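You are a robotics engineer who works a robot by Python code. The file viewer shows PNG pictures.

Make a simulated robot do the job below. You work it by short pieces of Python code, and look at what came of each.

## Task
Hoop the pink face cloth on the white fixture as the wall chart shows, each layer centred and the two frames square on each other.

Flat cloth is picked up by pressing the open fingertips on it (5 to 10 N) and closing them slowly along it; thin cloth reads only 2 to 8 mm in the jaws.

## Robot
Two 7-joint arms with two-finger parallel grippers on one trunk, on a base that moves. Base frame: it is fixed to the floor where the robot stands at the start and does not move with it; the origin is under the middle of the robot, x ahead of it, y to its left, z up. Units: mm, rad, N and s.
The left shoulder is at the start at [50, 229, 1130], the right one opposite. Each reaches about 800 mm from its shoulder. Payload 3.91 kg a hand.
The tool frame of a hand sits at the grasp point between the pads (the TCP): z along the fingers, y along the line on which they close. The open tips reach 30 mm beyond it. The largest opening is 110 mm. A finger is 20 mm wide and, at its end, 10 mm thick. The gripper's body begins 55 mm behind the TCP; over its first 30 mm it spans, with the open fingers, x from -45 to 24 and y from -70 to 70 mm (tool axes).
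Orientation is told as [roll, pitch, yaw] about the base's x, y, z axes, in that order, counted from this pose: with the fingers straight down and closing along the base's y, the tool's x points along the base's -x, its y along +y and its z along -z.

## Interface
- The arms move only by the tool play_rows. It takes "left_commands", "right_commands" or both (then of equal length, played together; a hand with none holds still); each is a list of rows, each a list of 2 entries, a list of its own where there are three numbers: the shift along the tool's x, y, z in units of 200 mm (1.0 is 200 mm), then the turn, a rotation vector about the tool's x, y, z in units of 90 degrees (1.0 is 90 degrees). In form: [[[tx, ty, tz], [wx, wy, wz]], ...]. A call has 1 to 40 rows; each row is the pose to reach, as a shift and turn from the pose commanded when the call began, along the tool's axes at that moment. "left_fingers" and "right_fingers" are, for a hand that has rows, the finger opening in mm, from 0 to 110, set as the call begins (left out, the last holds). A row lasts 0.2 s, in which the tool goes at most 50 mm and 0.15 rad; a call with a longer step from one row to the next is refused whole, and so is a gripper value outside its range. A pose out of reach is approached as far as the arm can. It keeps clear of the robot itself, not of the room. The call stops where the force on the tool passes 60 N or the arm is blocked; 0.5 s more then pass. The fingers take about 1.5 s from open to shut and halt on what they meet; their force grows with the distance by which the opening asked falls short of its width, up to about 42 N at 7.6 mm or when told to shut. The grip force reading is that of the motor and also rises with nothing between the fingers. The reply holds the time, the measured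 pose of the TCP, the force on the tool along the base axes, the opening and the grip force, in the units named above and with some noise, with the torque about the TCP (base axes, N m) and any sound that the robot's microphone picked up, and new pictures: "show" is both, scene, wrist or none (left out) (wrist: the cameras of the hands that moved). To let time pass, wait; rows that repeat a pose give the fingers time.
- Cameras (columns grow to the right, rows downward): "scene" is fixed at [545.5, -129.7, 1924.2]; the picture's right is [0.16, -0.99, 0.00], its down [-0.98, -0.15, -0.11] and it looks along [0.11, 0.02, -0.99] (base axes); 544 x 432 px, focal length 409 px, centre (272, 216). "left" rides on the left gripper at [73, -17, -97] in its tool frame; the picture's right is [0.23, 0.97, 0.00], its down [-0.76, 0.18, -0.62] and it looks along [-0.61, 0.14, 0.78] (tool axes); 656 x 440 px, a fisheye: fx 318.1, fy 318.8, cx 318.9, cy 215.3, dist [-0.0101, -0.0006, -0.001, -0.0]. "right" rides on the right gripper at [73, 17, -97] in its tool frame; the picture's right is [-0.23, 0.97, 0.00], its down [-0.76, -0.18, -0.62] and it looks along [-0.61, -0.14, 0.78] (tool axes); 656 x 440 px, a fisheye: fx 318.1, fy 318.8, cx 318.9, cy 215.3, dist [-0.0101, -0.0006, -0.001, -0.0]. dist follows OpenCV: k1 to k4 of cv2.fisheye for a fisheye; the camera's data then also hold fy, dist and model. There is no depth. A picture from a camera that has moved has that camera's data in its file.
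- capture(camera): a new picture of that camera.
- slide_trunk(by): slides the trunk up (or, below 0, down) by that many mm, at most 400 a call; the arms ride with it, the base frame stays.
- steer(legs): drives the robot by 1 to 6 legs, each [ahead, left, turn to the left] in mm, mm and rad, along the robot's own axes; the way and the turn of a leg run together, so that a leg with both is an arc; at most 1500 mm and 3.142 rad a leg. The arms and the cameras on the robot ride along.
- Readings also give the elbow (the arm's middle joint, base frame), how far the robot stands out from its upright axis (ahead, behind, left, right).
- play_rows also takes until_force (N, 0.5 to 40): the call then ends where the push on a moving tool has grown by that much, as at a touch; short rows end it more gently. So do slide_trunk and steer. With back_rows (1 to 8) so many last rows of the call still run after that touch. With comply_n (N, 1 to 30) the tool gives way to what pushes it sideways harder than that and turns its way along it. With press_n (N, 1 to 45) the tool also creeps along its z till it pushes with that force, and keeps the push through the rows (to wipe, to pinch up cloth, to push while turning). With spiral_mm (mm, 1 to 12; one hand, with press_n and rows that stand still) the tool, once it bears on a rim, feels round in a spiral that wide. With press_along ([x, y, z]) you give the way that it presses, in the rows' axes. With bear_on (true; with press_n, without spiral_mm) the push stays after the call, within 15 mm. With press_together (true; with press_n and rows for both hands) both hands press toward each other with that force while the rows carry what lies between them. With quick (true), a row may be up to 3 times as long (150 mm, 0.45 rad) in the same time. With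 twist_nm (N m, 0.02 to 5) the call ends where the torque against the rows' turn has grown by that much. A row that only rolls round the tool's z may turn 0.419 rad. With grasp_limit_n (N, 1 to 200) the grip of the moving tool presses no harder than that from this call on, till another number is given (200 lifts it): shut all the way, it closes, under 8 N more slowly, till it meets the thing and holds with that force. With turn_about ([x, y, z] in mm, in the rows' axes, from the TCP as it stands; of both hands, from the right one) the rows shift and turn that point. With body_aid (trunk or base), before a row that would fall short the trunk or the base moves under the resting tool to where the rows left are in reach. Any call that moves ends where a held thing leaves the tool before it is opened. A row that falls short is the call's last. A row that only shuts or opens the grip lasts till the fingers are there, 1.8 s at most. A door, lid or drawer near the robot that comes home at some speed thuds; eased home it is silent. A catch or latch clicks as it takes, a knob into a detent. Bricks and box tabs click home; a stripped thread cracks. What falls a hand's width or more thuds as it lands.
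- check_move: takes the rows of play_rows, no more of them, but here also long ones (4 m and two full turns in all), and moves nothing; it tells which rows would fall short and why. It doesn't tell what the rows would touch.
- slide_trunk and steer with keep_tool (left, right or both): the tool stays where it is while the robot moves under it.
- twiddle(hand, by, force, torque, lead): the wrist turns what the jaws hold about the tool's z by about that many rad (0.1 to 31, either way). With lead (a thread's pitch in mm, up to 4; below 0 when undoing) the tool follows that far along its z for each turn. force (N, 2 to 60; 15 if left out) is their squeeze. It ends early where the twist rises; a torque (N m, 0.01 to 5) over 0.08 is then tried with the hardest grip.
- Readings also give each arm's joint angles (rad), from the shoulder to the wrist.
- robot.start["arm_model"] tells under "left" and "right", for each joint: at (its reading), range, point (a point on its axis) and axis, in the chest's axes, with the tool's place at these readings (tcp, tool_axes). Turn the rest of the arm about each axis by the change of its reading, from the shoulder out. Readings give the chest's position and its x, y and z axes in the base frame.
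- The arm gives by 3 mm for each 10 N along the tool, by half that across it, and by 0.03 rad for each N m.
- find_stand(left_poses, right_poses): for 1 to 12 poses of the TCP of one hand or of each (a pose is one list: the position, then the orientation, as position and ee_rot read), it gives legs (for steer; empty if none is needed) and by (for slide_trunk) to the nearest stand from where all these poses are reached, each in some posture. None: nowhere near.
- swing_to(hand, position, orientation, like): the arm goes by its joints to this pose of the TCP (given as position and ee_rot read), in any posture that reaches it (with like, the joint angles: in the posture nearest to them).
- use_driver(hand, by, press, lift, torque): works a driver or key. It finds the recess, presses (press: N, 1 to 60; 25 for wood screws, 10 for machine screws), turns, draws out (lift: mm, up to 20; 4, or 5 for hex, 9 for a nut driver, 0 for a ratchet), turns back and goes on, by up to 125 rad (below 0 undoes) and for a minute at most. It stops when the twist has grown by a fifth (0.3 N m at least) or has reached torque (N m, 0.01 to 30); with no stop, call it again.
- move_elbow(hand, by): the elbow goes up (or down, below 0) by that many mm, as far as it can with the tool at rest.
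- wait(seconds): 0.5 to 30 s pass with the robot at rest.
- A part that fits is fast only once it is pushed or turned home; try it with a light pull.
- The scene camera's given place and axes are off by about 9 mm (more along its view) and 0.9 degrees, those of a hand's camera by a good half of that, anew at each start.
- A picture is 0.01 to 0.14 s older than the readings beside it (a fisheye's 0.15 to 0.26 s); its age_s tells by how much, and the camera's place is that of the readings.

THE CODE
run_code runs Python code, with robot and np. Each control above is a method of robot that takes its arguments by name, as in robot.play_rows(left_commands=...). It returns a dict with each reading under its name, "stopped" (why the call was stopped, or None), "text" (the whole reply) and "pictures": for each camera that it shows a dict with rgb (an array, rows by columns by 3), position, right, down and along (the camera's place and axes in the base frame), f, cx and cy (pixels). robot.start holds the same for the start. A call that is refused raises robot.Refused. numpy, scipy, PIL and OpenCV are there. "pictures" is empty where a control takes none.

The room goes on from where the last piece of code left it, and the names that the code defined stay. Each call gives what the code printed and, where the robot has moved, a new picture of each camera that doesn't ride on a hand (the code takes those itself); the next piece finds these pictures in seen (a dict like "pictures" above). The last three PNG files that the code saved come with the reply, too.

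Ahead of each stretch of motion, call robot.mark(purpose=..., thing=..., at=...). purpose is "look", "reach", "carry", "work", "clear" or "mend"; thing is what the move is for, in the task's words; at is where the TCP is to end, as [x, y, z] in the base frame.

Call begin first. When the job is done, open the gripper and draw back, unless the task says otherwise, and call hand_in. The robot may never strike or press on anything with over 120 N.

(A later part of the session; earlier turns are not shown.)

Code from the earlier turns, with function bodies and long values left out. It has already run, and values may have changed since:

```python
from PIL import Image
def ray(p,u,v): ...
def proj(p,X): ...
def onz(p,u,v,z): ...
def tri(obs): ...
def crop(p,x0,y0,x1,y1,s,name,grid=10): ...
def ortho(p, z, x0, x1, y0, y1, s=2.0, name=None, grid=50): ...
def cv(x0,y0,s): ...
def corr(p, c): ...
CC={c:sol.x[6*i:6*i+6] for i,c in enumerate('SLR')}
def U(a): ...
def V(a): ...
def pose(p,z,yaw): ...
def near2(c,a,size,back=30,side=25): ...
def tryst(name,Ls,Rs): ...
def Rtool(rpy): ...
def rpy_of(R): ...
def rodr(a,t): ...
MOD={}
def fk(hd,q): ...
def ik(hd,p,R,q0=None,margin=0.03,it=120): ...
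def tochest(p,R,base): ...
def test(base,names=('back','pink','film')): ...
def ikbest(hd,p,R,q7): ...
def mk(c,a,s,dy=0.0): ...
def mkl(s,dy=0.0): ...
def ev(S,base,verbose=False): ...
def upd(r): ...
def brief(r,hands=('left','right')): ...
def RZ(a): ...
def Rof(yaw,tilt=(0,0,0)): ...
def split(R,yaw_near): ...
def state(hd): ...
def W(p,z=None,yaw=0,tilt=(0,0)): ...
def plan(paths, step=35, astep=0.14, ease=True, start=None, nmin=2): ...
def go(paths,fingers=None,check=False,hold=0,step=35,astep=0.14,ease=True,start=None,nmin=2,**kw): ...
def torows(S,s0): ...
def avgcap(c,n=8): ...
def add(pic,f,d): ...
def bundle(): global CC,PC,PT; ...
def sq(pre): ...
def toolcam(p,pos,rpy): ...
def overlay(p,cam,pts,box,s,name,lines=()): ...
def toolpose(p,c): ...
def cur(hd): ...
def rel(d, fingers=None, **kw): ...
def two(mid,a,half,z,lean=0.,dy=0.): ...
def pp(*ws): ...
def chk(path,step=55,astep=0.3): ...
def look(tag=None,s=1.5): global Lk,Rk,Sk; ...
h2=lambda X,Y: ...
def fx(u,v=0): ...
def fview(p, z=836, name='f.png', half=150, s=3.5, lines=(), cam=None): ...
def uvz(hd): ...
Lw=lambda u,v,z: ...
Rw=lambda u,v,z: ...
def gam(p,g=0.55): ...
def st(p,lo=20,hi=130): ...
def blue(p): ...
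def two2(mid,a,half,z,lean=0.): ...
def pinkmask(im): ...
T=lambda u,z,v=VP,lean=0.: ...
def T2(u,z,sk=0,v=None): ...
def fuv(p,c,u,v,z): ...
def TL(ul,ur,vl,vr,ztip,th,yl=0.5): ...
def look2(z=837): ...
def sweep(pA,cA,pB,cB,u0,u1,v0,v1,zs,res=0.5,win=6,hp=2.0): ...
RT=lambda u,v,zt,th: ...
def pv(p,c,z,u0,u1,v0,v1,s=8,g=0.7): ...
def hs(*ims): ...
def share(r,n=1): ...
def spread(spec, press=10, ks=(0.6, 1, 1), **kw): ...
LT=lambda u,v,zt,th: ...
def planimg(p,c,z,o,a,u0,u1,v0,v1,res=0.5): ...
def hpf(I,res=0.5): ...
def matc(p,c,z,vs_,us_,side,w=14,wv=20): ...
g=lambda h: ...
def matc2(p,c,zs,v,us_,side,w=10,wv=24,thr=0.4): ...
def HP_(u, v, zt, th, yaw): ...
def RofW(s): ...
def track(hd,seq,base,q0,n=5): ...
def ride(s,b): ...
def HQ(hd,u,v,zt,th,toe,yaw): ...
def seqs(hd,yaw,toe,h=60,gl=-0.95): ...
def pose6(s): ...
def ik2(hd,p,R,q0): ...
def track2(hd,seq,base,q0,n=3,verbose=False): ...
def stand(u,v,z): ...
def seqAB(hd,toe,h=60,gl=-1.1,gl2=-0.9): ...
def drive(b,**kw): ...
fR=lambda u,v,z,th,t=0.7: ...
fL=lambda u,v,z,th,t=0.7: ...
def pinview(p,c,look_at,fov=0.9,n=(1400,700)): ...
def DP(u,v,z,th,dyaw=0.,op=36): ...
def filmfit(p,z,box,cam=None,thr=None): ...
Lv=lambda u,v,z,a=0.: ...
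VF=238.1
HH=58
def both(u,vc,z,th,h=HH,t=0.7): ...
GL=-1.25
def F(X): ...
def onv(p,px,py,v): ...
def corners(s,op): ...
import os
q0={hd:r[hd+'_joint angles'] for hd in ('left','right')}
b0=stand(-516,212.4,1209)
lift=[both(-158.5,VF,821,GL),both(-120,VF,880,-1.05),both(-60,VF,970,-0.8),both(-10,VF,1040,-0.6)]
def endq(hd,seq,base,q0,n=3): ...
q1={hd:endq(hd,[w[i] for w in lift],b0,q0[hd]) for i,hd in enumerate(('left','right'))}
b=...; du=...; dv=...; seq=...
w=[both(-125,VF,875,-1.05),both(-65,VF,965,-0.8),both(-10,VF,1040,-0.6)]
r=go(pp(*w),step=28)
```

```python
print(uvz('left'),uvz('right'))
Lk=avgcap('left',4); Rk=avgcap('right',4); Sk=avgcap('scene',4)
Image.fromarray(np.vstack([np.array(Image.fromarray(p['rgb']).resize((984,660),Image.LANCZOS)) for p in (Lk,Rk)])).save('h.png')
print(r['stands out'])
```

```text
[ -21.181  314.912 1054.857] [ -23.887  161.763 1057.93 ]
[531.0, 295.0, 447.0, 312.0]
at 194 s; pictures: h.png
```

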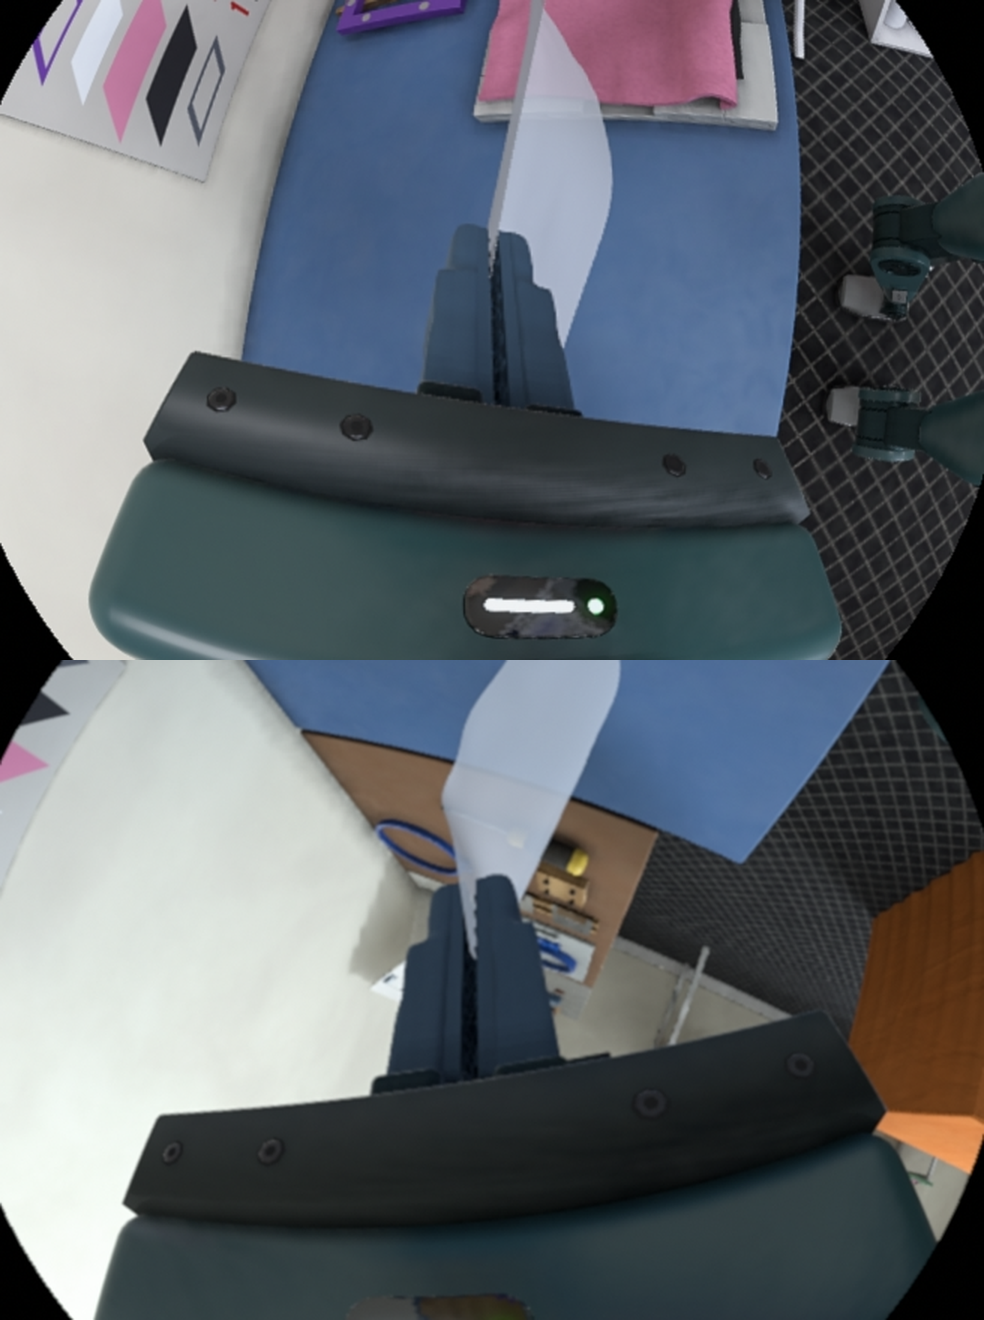

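```python
b=stand(-490,-12,1209)
robot.mark(purpose='carry',thing='frosted film',at=[float(x) for x in both(16,13,1040,-0.6)[0][:3]])
r=drive(b)
print(uvz('left'),uvz('right'))
Lk=avgcap('left',4); Rk=avgcap('right',4); Sk=avgcap('scene',4)
Image.fromarray(np.vstack([np.array(Image.fromarray(p['rgb'][:330]).resize((984,495),Image.LANCZOS)) for p in (Lk,Rk)])).save('h.png')
fview(Sk,840,'f.png',half=200,s=2.5,lines=(84,89.5))
```

```text
t 196.9 stopped None
  left [558.7, -43.7, 1055.2] [-0.723, 0.556, 1.192] F [-0.2, -1.0, 0.6] T [-0.01, -0.05, -0.03] open 1.6 gf 41.7 q [ 0.65  0.53 -0.45  1.97 -2.06  1.36 -1.  ] el [270.2, 215.3, 1004.1]
  right [562.6, -200.1, 1058.0] [-0.722, -0.558, 2.073] F [-0.6, 1.6, -0.1] T [0.03, -0.03, 0.01] open 1.8 gf 42.1 q [ 0.55  0.11 -0.25  1.98 -2.38  1.66  2.  ] el [307.5, -416.9, 954.6]
[62.9, -173.5, 0.058] [64.9, -175.4, 1209.7]
[   5.486   88.098 1054.731] [   0.35   -65.969 1058.239]
at 197 s; pictures: scene, h.png, f.png
```

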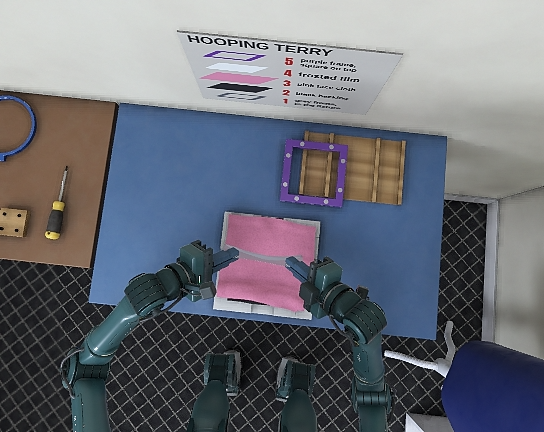

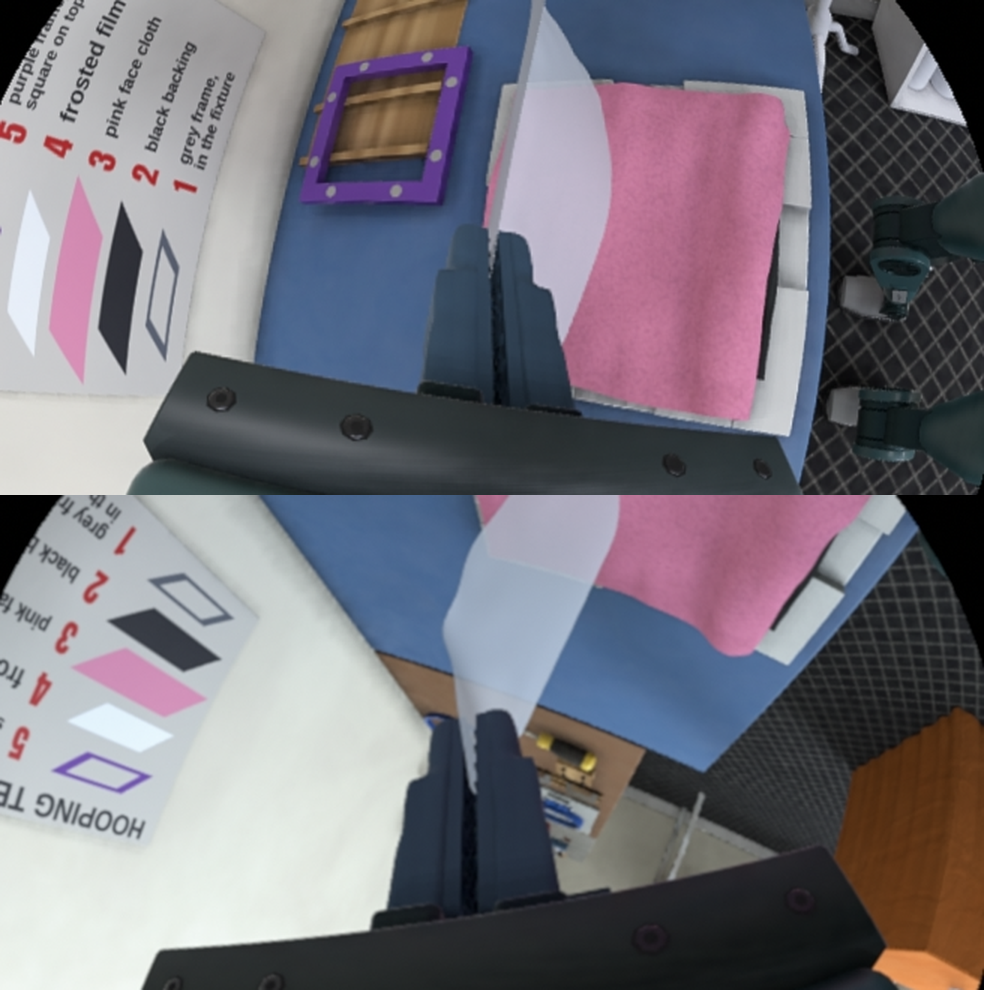

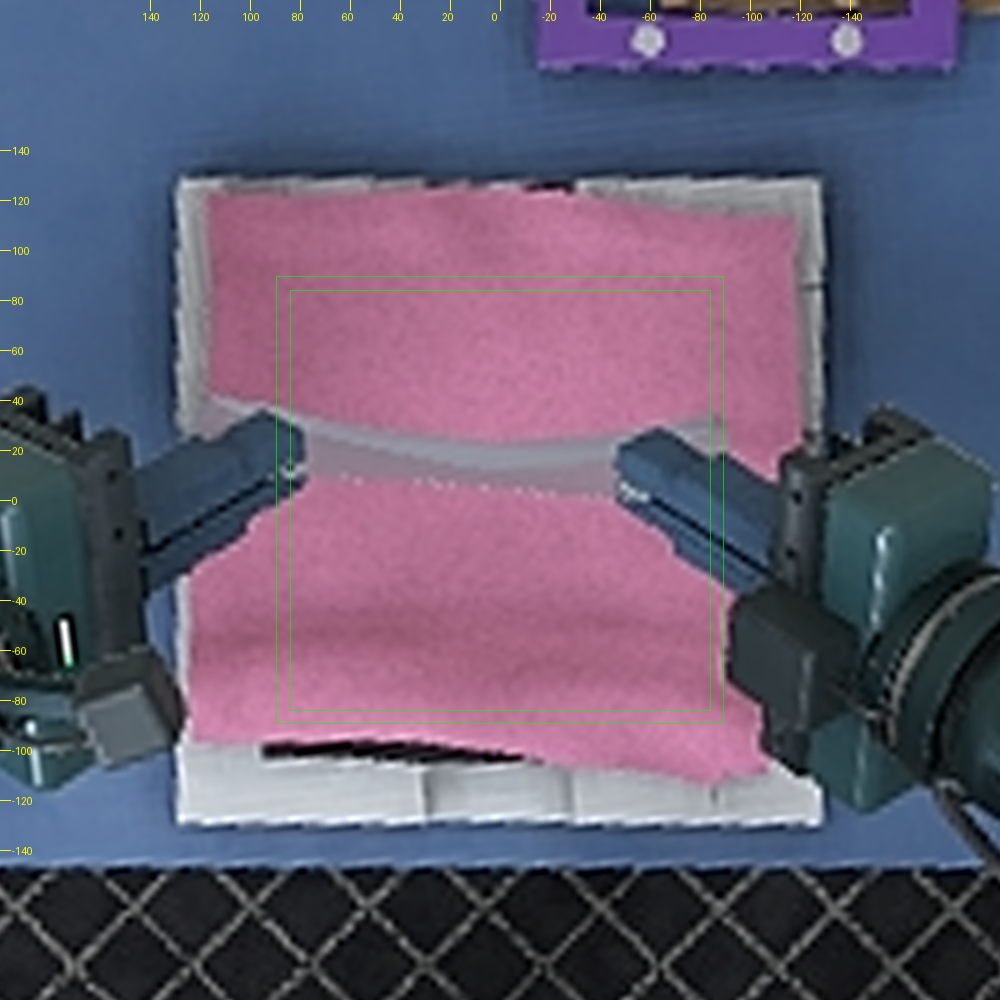

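```python
def body(s,hd,op=2,yw=52):
    R=RofW(s); sg=-1 if hd=='left' else 1; out={}
    P=[s[:3]+R@np.array([x,y,z]) for x in (-45,24) for y in (-yw,yw) for z in (-55,-85)]
    P=sorted(P,key=lambda p:p[2]); out['body']=[F(p) for p in P[:2]]
    out['cam']=F(s[:3]+R@np.array([73,17*sg,-97]))
    T=[s[:3]+R@np.array([x,y,30]) for x in (-10,10) for y in (-op/2-10,op/2+10)]
    out['tip']=F(min(T,key=lambda p:p[2]))
    return out
for th in (-0.6,-0.75,-0.9,-1.0):
    for i,hd in enumerate(('left','right')):
        print(th,hd,body(both(-65,0,856,th)[i],hd))
cl=corr(Lk,CC['L']); cr=corr(Rk,CC['R'])
A=np.array(Image.fromarray(Lk['rgb'][0:260,260:460]).resize((800,1040),Image.LANCZOS)); B=np.array(Image.fromarray(Rk['rgb'][0:260,260:460]).resize((800,1040),Image.LANCZOS))
Image.fromarray(np.hstack([A,B])).save('z.png')
print(F(cl['position']),F(cr['position']))
```

```text
-0.6 left {'body': [array([-128.3,  147.2,  856.4]), array([-141.2,  166.5,  875.3])], 'cam': array([-132.4,   84. ,  984.6]), 'tip': array([-70.4,  65.6, 844.5])}
-0.6 right {'body': [array([-135.9, -131.1,  867.5]), array([-148.9, -150.4,  886.5])], 'cam': array([-107.3, -195.6,  887.8]), 'tip': array([-70.4, -65.6, 844.5])}
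-0.75 left {'body': [array([-127.6,  147.2,  846.9]), array([-143.2,  166.5,  863.7])], 'cam': array([-150.8,   84. ,  973.1]), 'tip': array([-68.7,  65.6, 843.8])}
-0.75 right {'body': [array([-136.8, -131.1,  856.8]), array([-152.5, -150.4,  873.6])], 'cam': array([-111.6, -195.6,  881.1]), 'tip': array([-68.7, -65.6, 843.8])}
-0.9 left {'body': [array([-125.5,  147.2,  837.7]), array([-143.5,  166.5,  851.9])], 'cam': array([-167.4,   84. ,  958.9]), 'tip': array([-66.8,  65.6, 843.4])}
-0.9 right {'body': [array([-136.1, -131.1,  846.1]), array([-154.1, -150.4,  860.3])], 'cam': array([-114.8, -195.6,  873.8]), 'tip': array([-66.8, -65.6, 843.4])}
-1.0 left {'body': [array([-123.4,  147.2,  831.7]), array([-142.7,  166.5,  844.1])], 'cam': array([-177.1,   84. ,  948.2]), 'tip': array([-65.5,  65.6, 843.3])}
-1.0 right {'body': [array([-134.8, -131.1,  839. ]), array([-154.1, -150.4,  851.4])], 'cam': array([-116.3, -195.6,  868.8]), 'tip': array([-65.5, -65.6, 843.3])}
[ -52.5   96.6 1172.2] [ -28.6 -179.4 1074.7]
at 197 s; pictures: z.png
```

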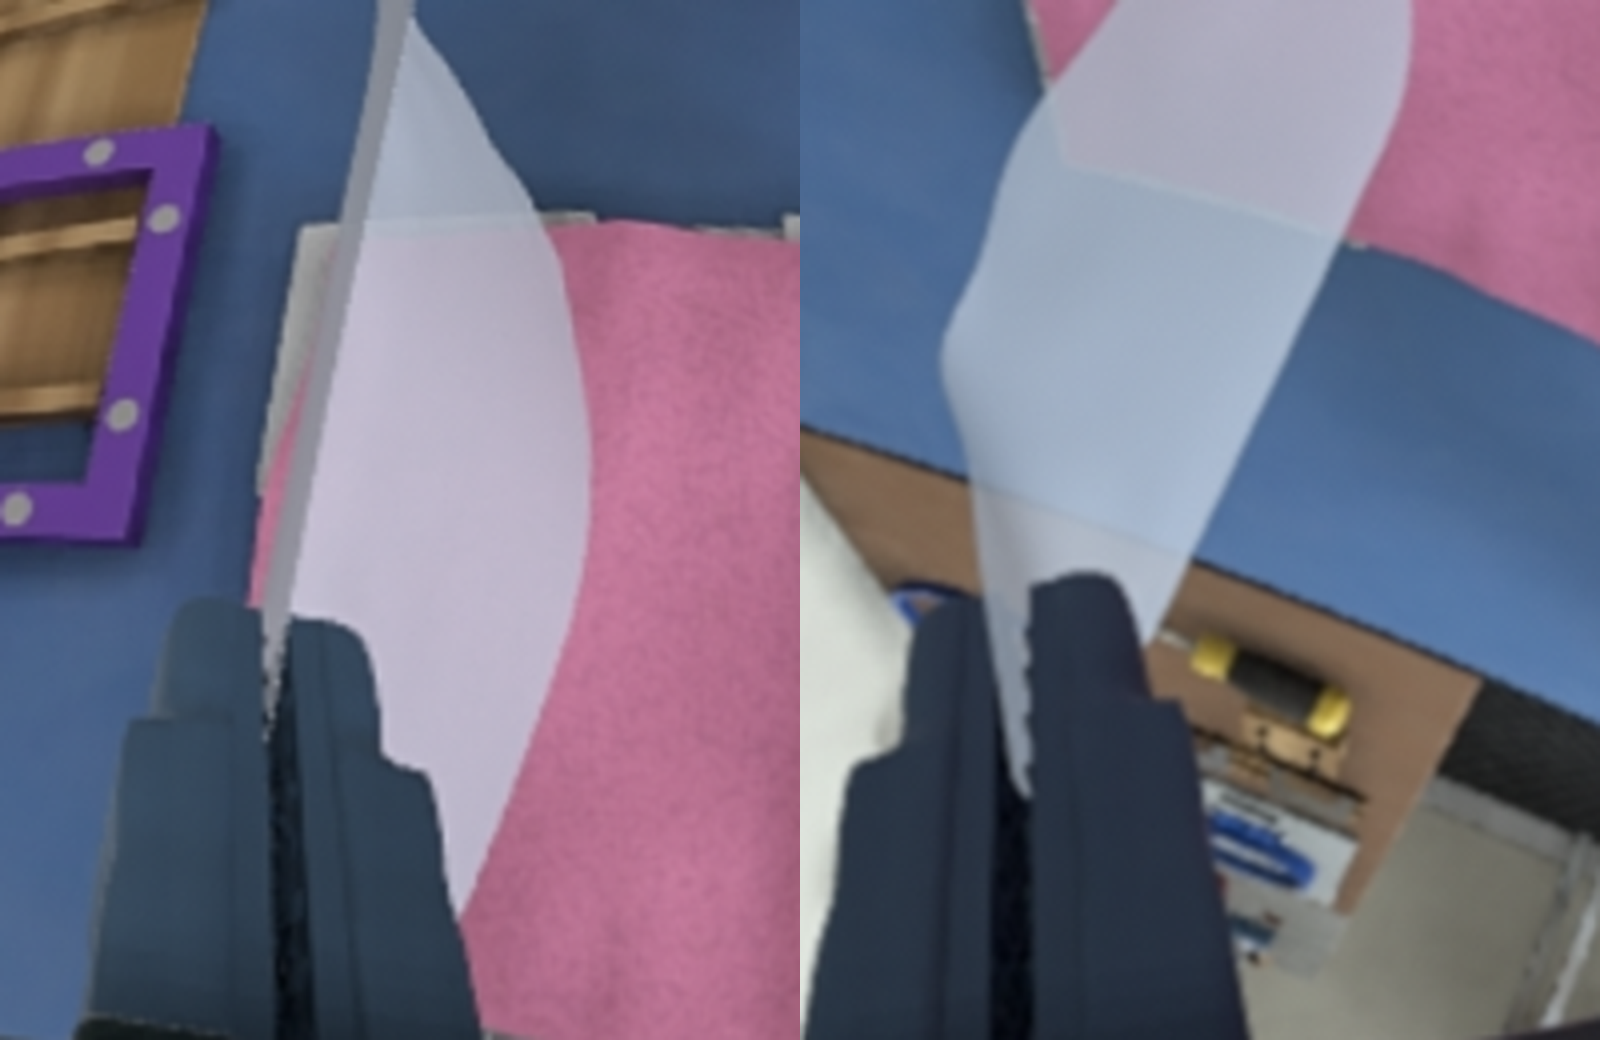

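```python
def bs(u,vc,z,th,h=HH,du=1.1): return fL(u-du,vc+h,z,th),fR(u+du,vc-h,z,th)
w=[bs(75,0,1025,-0.6),bs(97,0,1003,-0.6),bs(52,0,976,-0.65),bs(7,0,940,-0.7)]
chk(pp(*w,bs(-35,0,893,-0.75),bs(-62.5,0,856,-0.78)))
robot.mark(purpose='carry',thing='frosted film',at=[float(x) for x in w[-1][0][:3]])
r=go(pp(*w),step=14)
print(uvz('left'),uvz('right'),[F(s[:3]) for s in w[-1]])
def lk3():
    global Lk,Rk,Sk
    Lk=avgcap('left',4); Rk=avgcap('right',4); Sk=avgcap('scene',5)
    Image.fromarray(np.vstack([np.array(Image.fromarray(p['rgb'][:330]).resize((984,495),Image.LANCZOS)) for p in (Lk,Rk)])).save('h.png')
    fview(Sk,841,'f.png',half=160,s=3.2,lines=(89.5,))
lk3()
```

```text
7 every row is in reach
t 200.7 stopped None
  left [546.2, -56.8, 957.7] [-0.834, 0.514, 1.139] F [0.0, -1.8, 0.4] T [-0.01, -0.02, 0.0] open 1.6 gf 41.8 q [ 0.39  0.54 -0.51  1.97 -2.22  1.05 -1.15] el [210.1, 211.9, 965.0]
  right [556.2, -210.8, 957.8] [-0.83, -0.512, 2.132] F [0.6, 1.6, 0.3] T [0.02, -0.03, 0.02] open 1.8 gf 42.3 q [ 0.26  0.16 -0.25  1.96 -2.42  1.33  1.75] el [231.7, -439.5, 919.8]
[ -7.7    77.634 957.328] [ -7.249 -77.592 957.5  ] [array([ -8.9,  77.3, 957.5]), array([ -6.7, -77.3, 957.5])]
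at 203 s; pictures: scene, h.png, f.png
```

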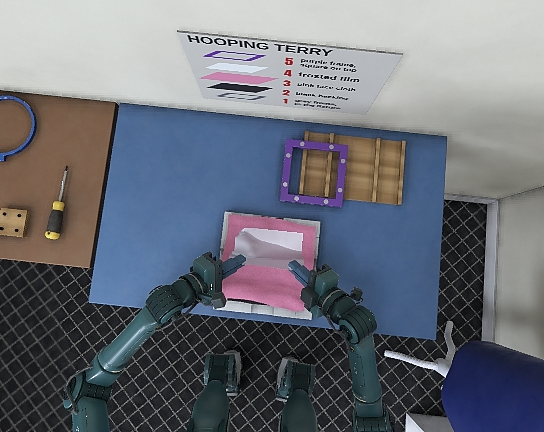

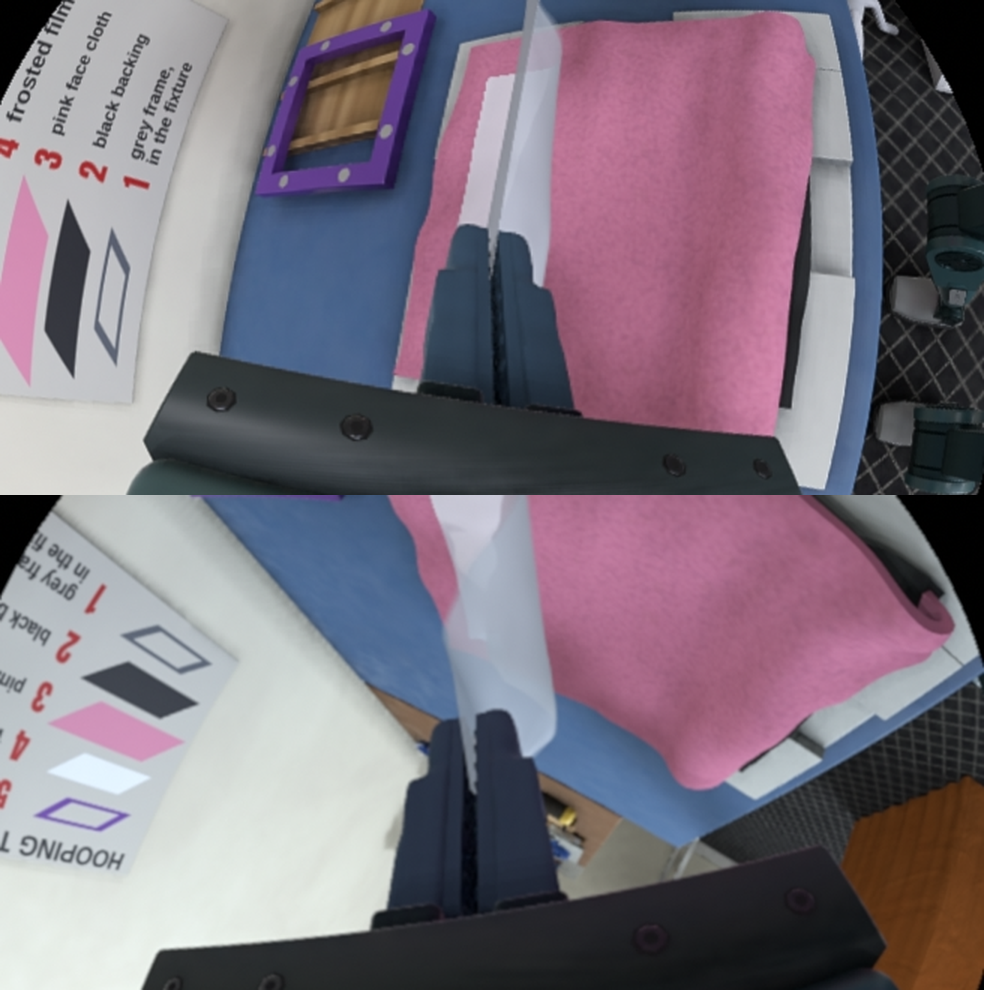

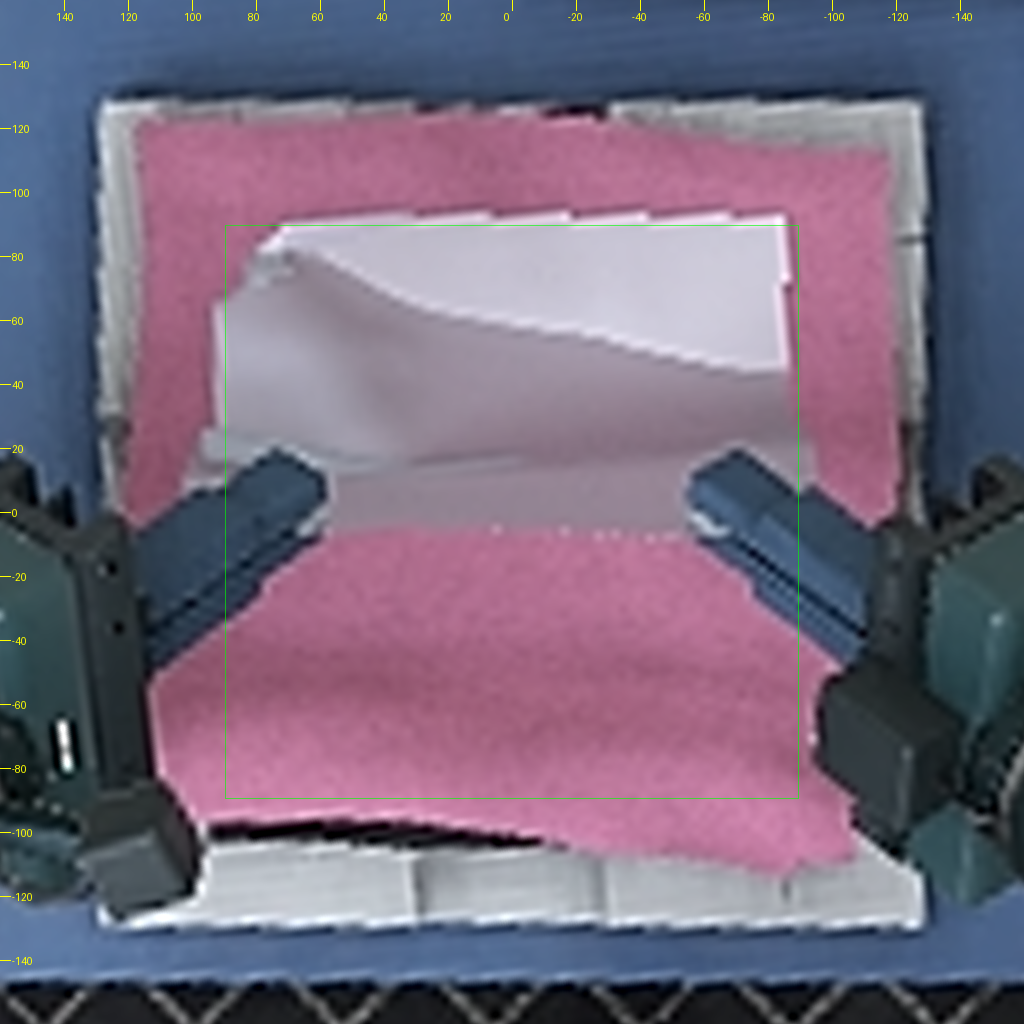

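```python
Rk=avgcap('right',10); Sk=avgcap('scene',12); Lk=avgcap('left',8)
def enh(a,lo=1,hi=99):
    a=a.astype(float); l,h=np.percentile(a,lo),np.percentile(a,hi); return np.clip((a-l)/(h-l)*255,0,255).astype(np.uint8)
A=np.array(Image.fromarray(enh(Rk['rgb'][0:200,260:420])).resize((800,1000),Image.LANCZOS))
B=np.array(Image.fromarray(enh(Sk['rgb'][218:268,226:266])).resize((800,1000),Image.BICUBIC))
Image.fromarray(np.hstack([A,B])).save('z.png')
cr=corr(Rk,CC['R']); cl=corr(Lk,CC['L'])
for u,v,z in ((90,92,842),(90,72,842),(70,92,842),(70,72,842),(50,92,842),(70,92,865),(7,92,940)):
    p=fx(u,v).copy(); p[2]=z; print((u,v,z),((proj(cr,p)-[260,0])*5).round(),proj(cl,p).round())
for f in ('h.png','f.png'): os.remove(f)
```

```text
(90, 92, 842) [310. 495.] [293. 227.]
(90, 72, 842) [295. 444.] [297. 205.]
(70, 92, 842) [394. 531.] [312. 231.]
(70, 72, 842) [383. 480.] [316. 207.]
(50, 92, 842) [480. 570.] [332. 234.]
(70, 92, 865) [337. 619.] [296. 228.]
(7, 92, 940) [ 424. 1096.] [310. 234.]
at 204 s; pictures: z.png
```

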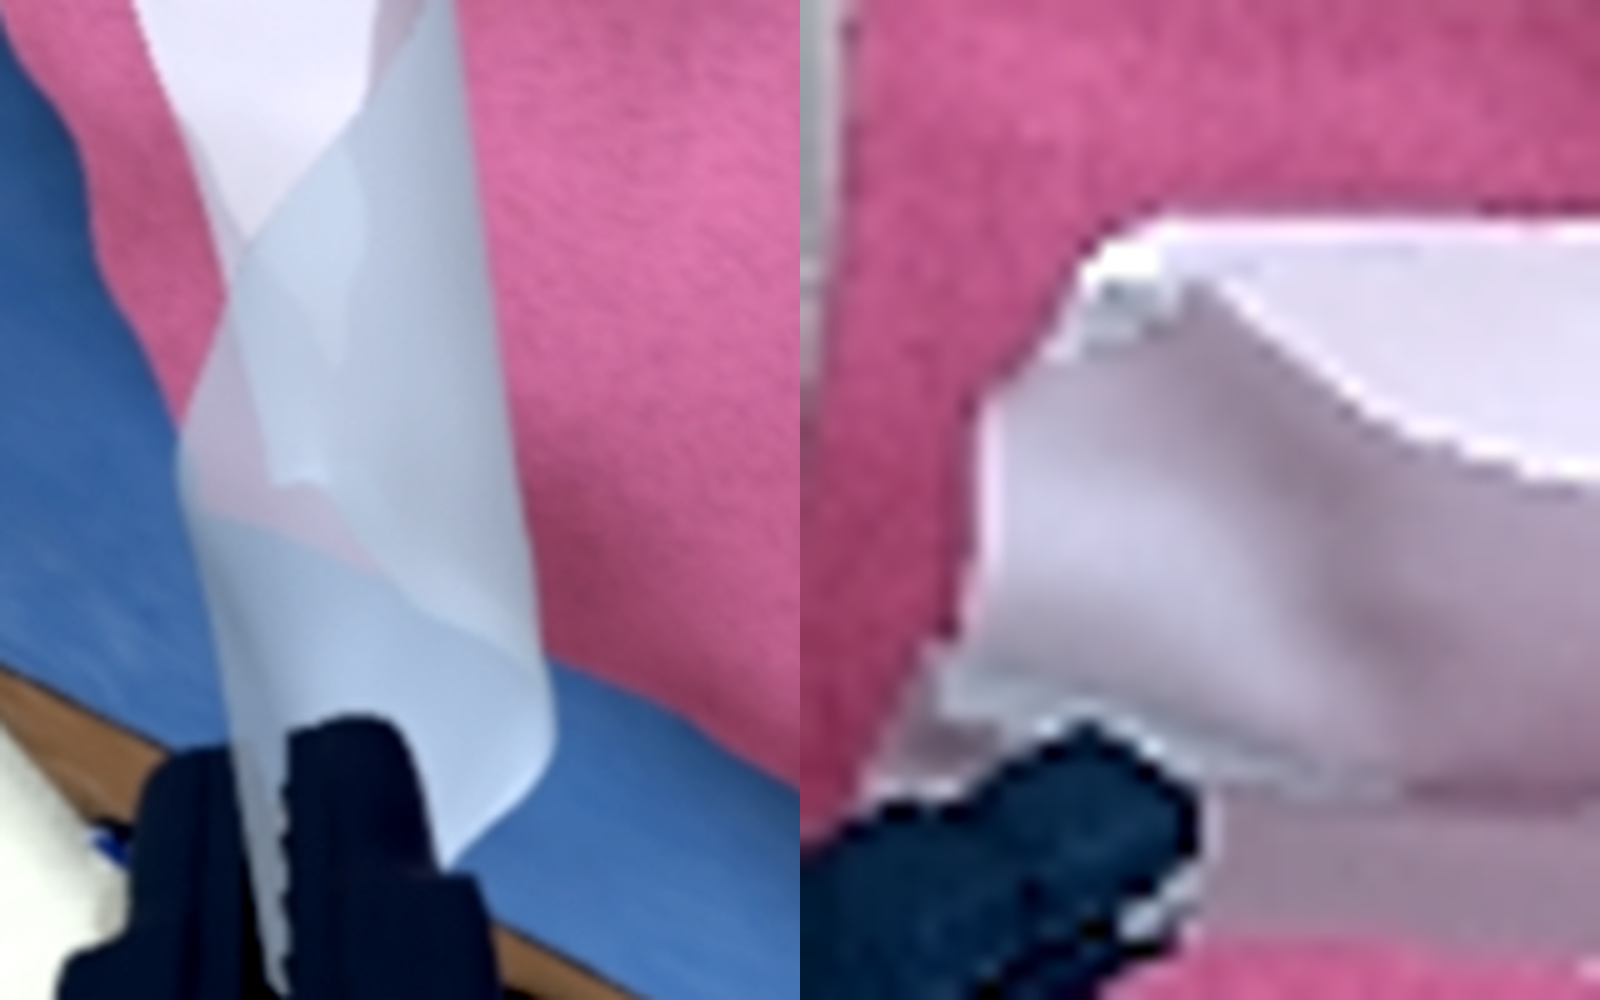

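```python
w=[bs(55,0,985,-0.65),bs(112,0,1022,-0.6)]
robot.mark(purpose='mend',thing='frosted film',at=[float(x) for x in w[-1][0][:3]])
r=go(pp(*w),step=16,hold=2)
print(uvz('left'),uvz('right'),[F(s[:3]) for s in w[-1]])
lk3()
```

```text
t 206.1 stopped None
  left [649.6, -50.4, 1040.6] [-0.729, 0.561, 1.197] F [0.2, -0.4, 0.4] T [-0.01, -0.02, -0.02] open 1.6 gf 41.9 q [ 0.82  0.39 -0.52  1.56 -2.05  1.27 -1.19] el [319.8, 176.7, 1023.0]
  right [663.0, -204.5, 1040.7] [-0.729, -0.561, 2.085] F [-0.3, 1.3, -0.3] T [0.0, -0.07, -0.01] open 1.8 gf 41.2 q [ 0.74  0.1  -0.24  1.53 -2.32  1.48  1.79] el [352.2, -414.0, 992.8]
  left_mean force [-0.27, -0.69, -0.35]
  right_mean force [0.14, 0.8, 0.17]
[  96.259   76.837 1039.937] [  99.965  -77.936 1040.482] [array([  97.9,   77.3, 1040.9]), array([ 100.1,  -77.3, 1040.9])]
at 207 s; pictures: scene, h.png, f.png
```

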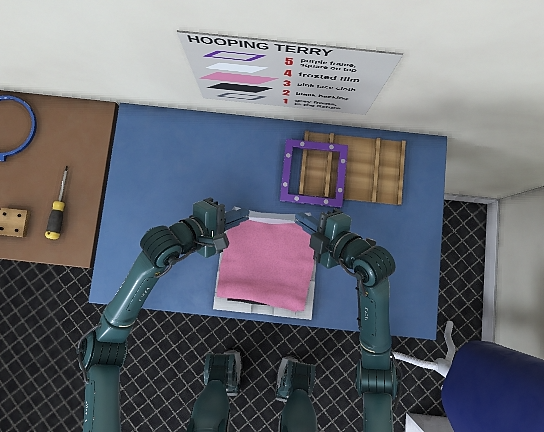

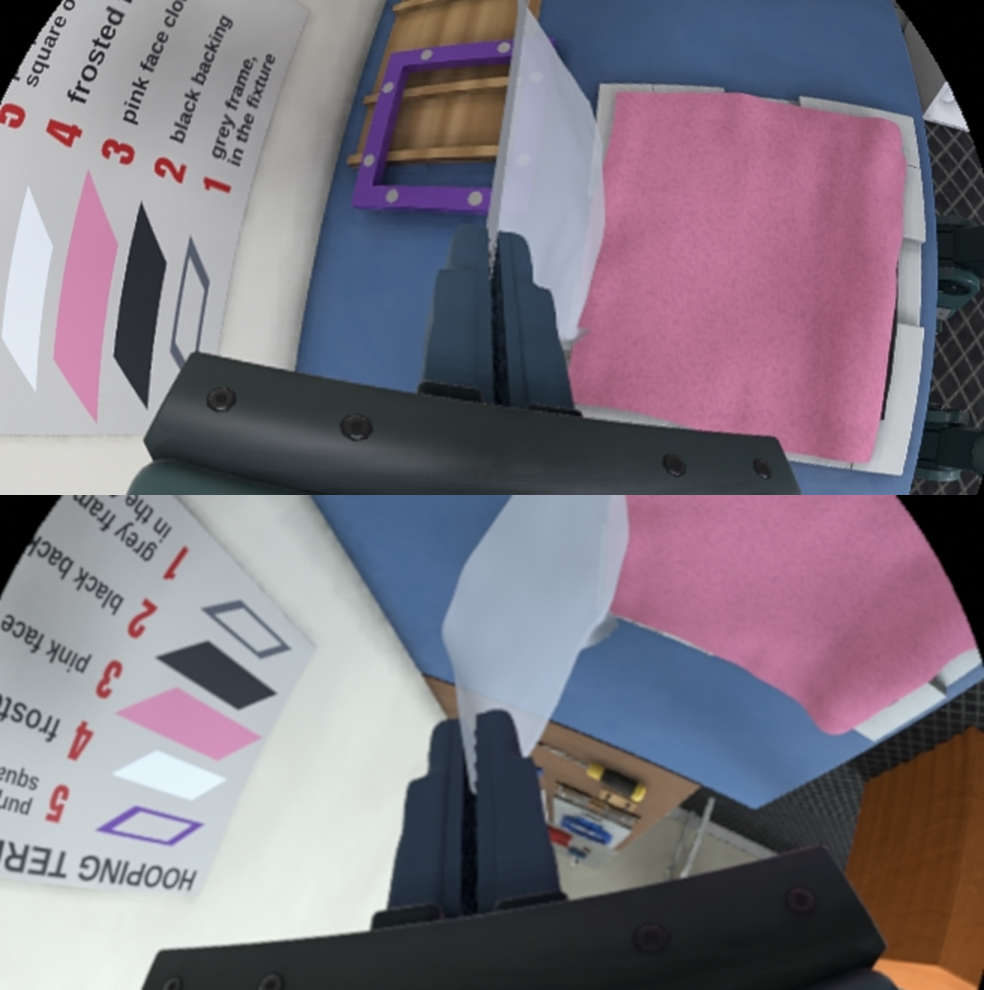

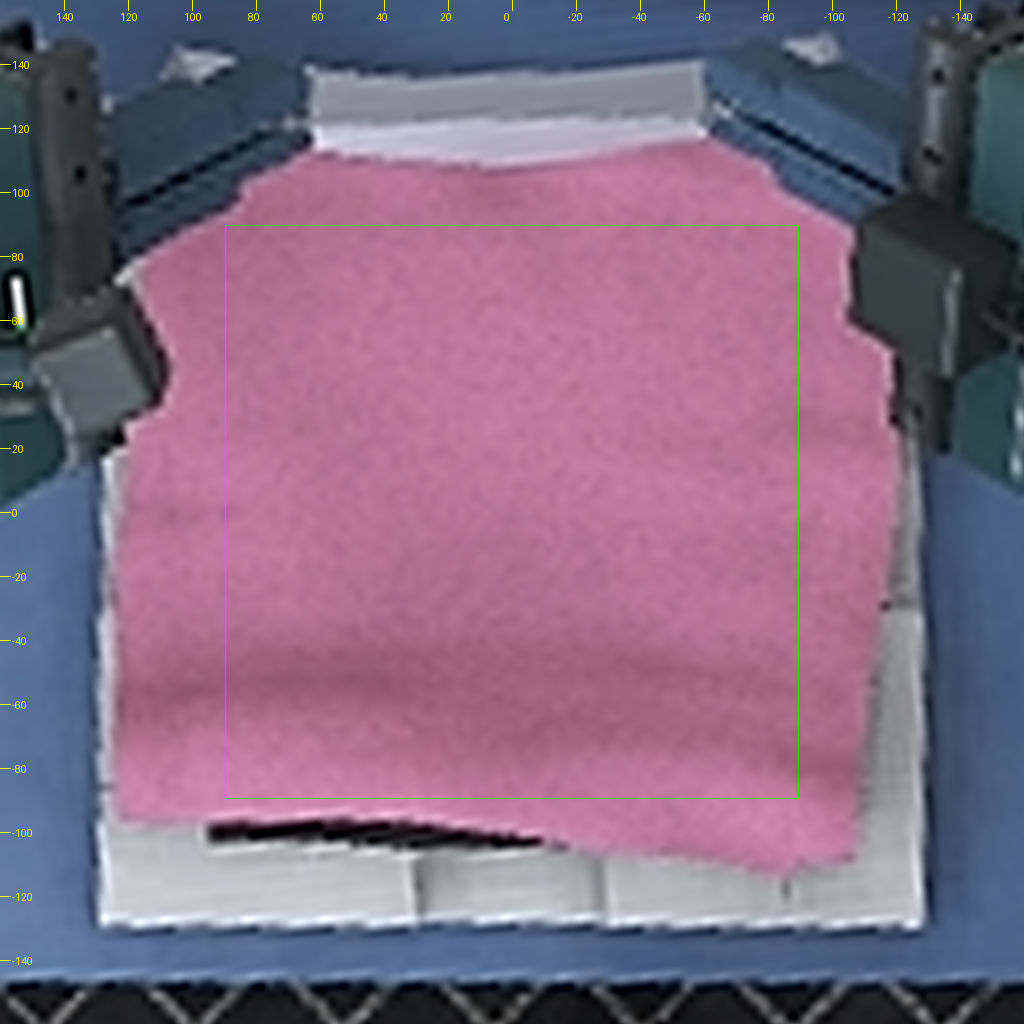

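```python
Rk=avgcap('right',10); Lk=avgcap('left',10)
A=np.array(Image.fromarray(enh(Lk['rgb'][170:270,340:420])).resize((800,1000),Image.BICUBIC))
B=np.array(Image.fromarray(enh(Rk['rgb'][30:130,350:430])).resize((800,1000),Image.BICUBIC))
Image.fromarray(np.hstack([A,B])).save('z.png')
cr=corr(Rk,CC['R']); cl=corr(Lk,CC['L'])
for f in ('h.png','f.png'): os.remove(f)
```

```text
at 207 s; pictures: z.png
```

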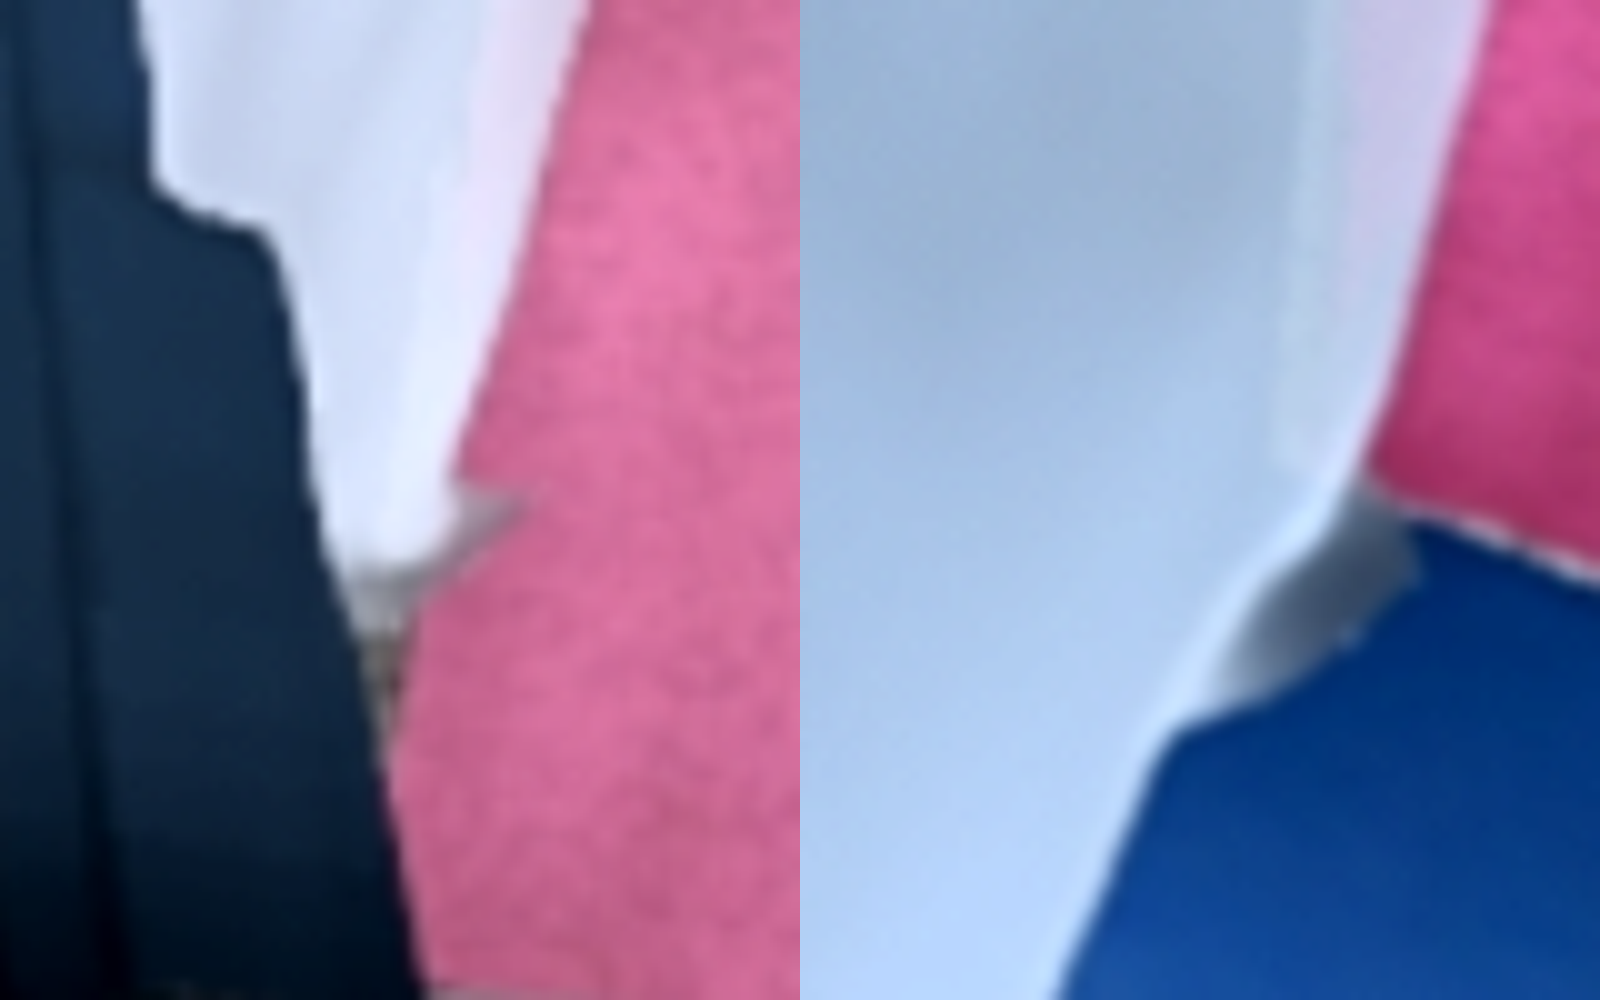

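```python
for a,b in (((393,220),(411.5,87)),((393,220),(405,94)),((385,218),(406,77)),((375,232),(387,104))):
    X,e=tri([(cl,*a),(cr,*b)]); print(F(X),e)
r=upd(robot.wait(seconds=2))
Rk=avgcap('right',10); Lk=avgcap('left',10)
A=np.array(Image.fromarray(enh(Lk['rgb'][170:270,340:420])).resize((800,1000),Image.BICUBIC))
B=np.array(Image.fromarray(enh(Rk['rgb'][30:130,350:430])).resize((800,1000),Image.BICUBIC))
Image.fromarray(np.hstack([A,B])).save('z.png')
```

```text
[102.   70.3 882.3] [array([0.6, 0.1]), array([-0.6, -0.1])]
[102.6  70.9 891.7] [array([-2.5, -0.4]), array([2.2, 0.4])]
[111.1  69.  874.2] [array([1.2, 0.2]), array([-1.1, -0.1])]
[115.3  83.5 901.8] [array([-4.2, -0.8]), array([3.6, 0.4])]
at 209 s; pictures: scene, z.png
```

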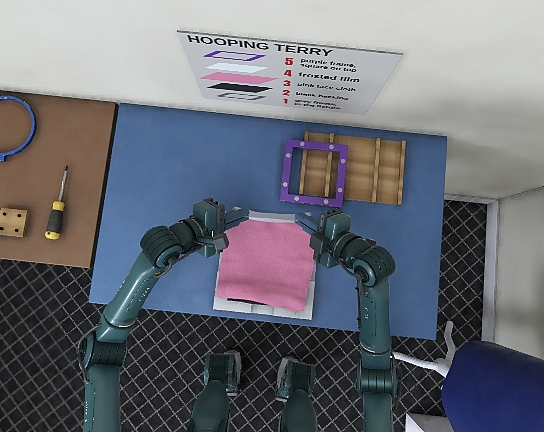

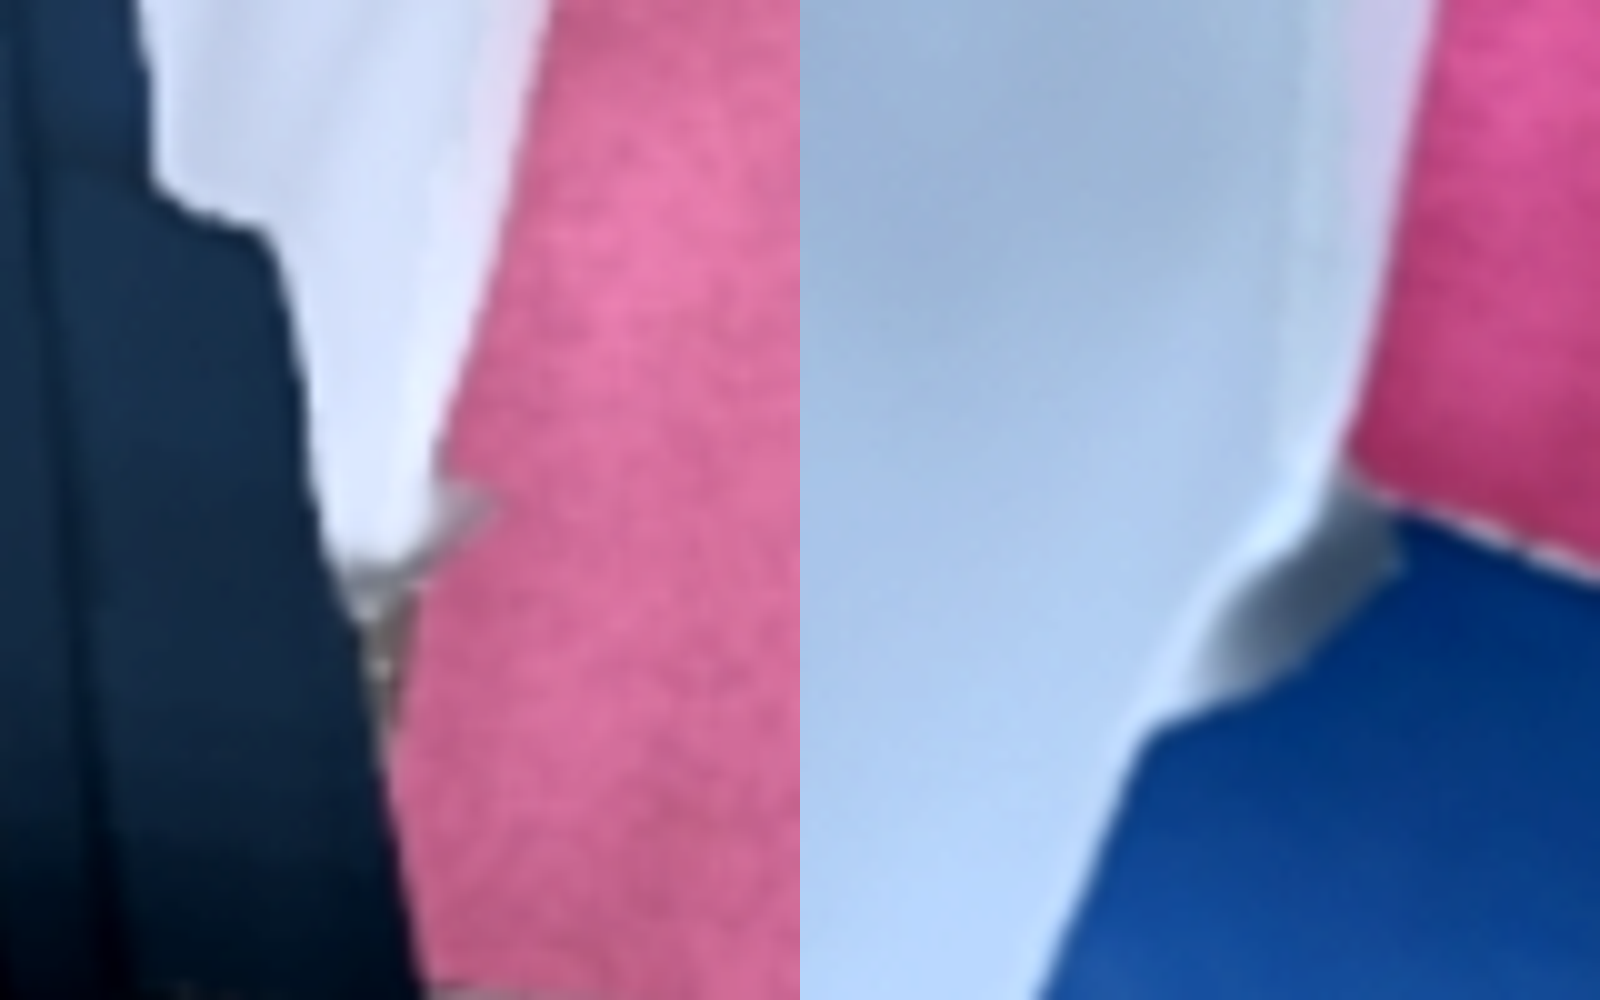

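```python
w=[bs(131,0,1008,-0.6),bs(118,0,995,-0.6),bs(66,0,974,-0.65),bs(35,0,958,-0.68),bs(4,0,950,-0.7)]
robot.mark(purpose='mend',thing='frosted film',at=[float(x) for x in w[-1][0][:3]])
r=go(pp(*w),step=8,hold=1)
print(uvz('left'),uvz('right'),[F(s[:3]) for s in w[-1]])
lk3()
```

```text
t 213.5 stopped None
  left [541.9, -56.4, 969.7] [-0.833, 0.515, 1.139] F [-0.4, -0.2, 0.0] T [-0.01, -0.03, 0.01] open 1.6 gf 41.6 q [ 0.39  0.54 -0.5   2.   -2.22  1.09 -1.13] el [212.0, 216.1, 967.7]
  right [555.3, -211.3, 965.9] [-0.831, -0.521, 2.135] F [-0.3, -0.2, -0.1] T [0.0, -0.02, 0.04] open 1.8 gf 42.0 q [ 0.27  0.17 -0.25  1.97 -2.41  1.35  1.77] el [238.6, -439.7, 917.6]
[-11.705  76.803 969.574] [ -8.136 -77.781 966.09 ] [array([-11.9,  77.3, 967.5]), array([ -9.7, -77.3, 967.5])]
at 214 s; pictures: scene, h.png, f.png
```

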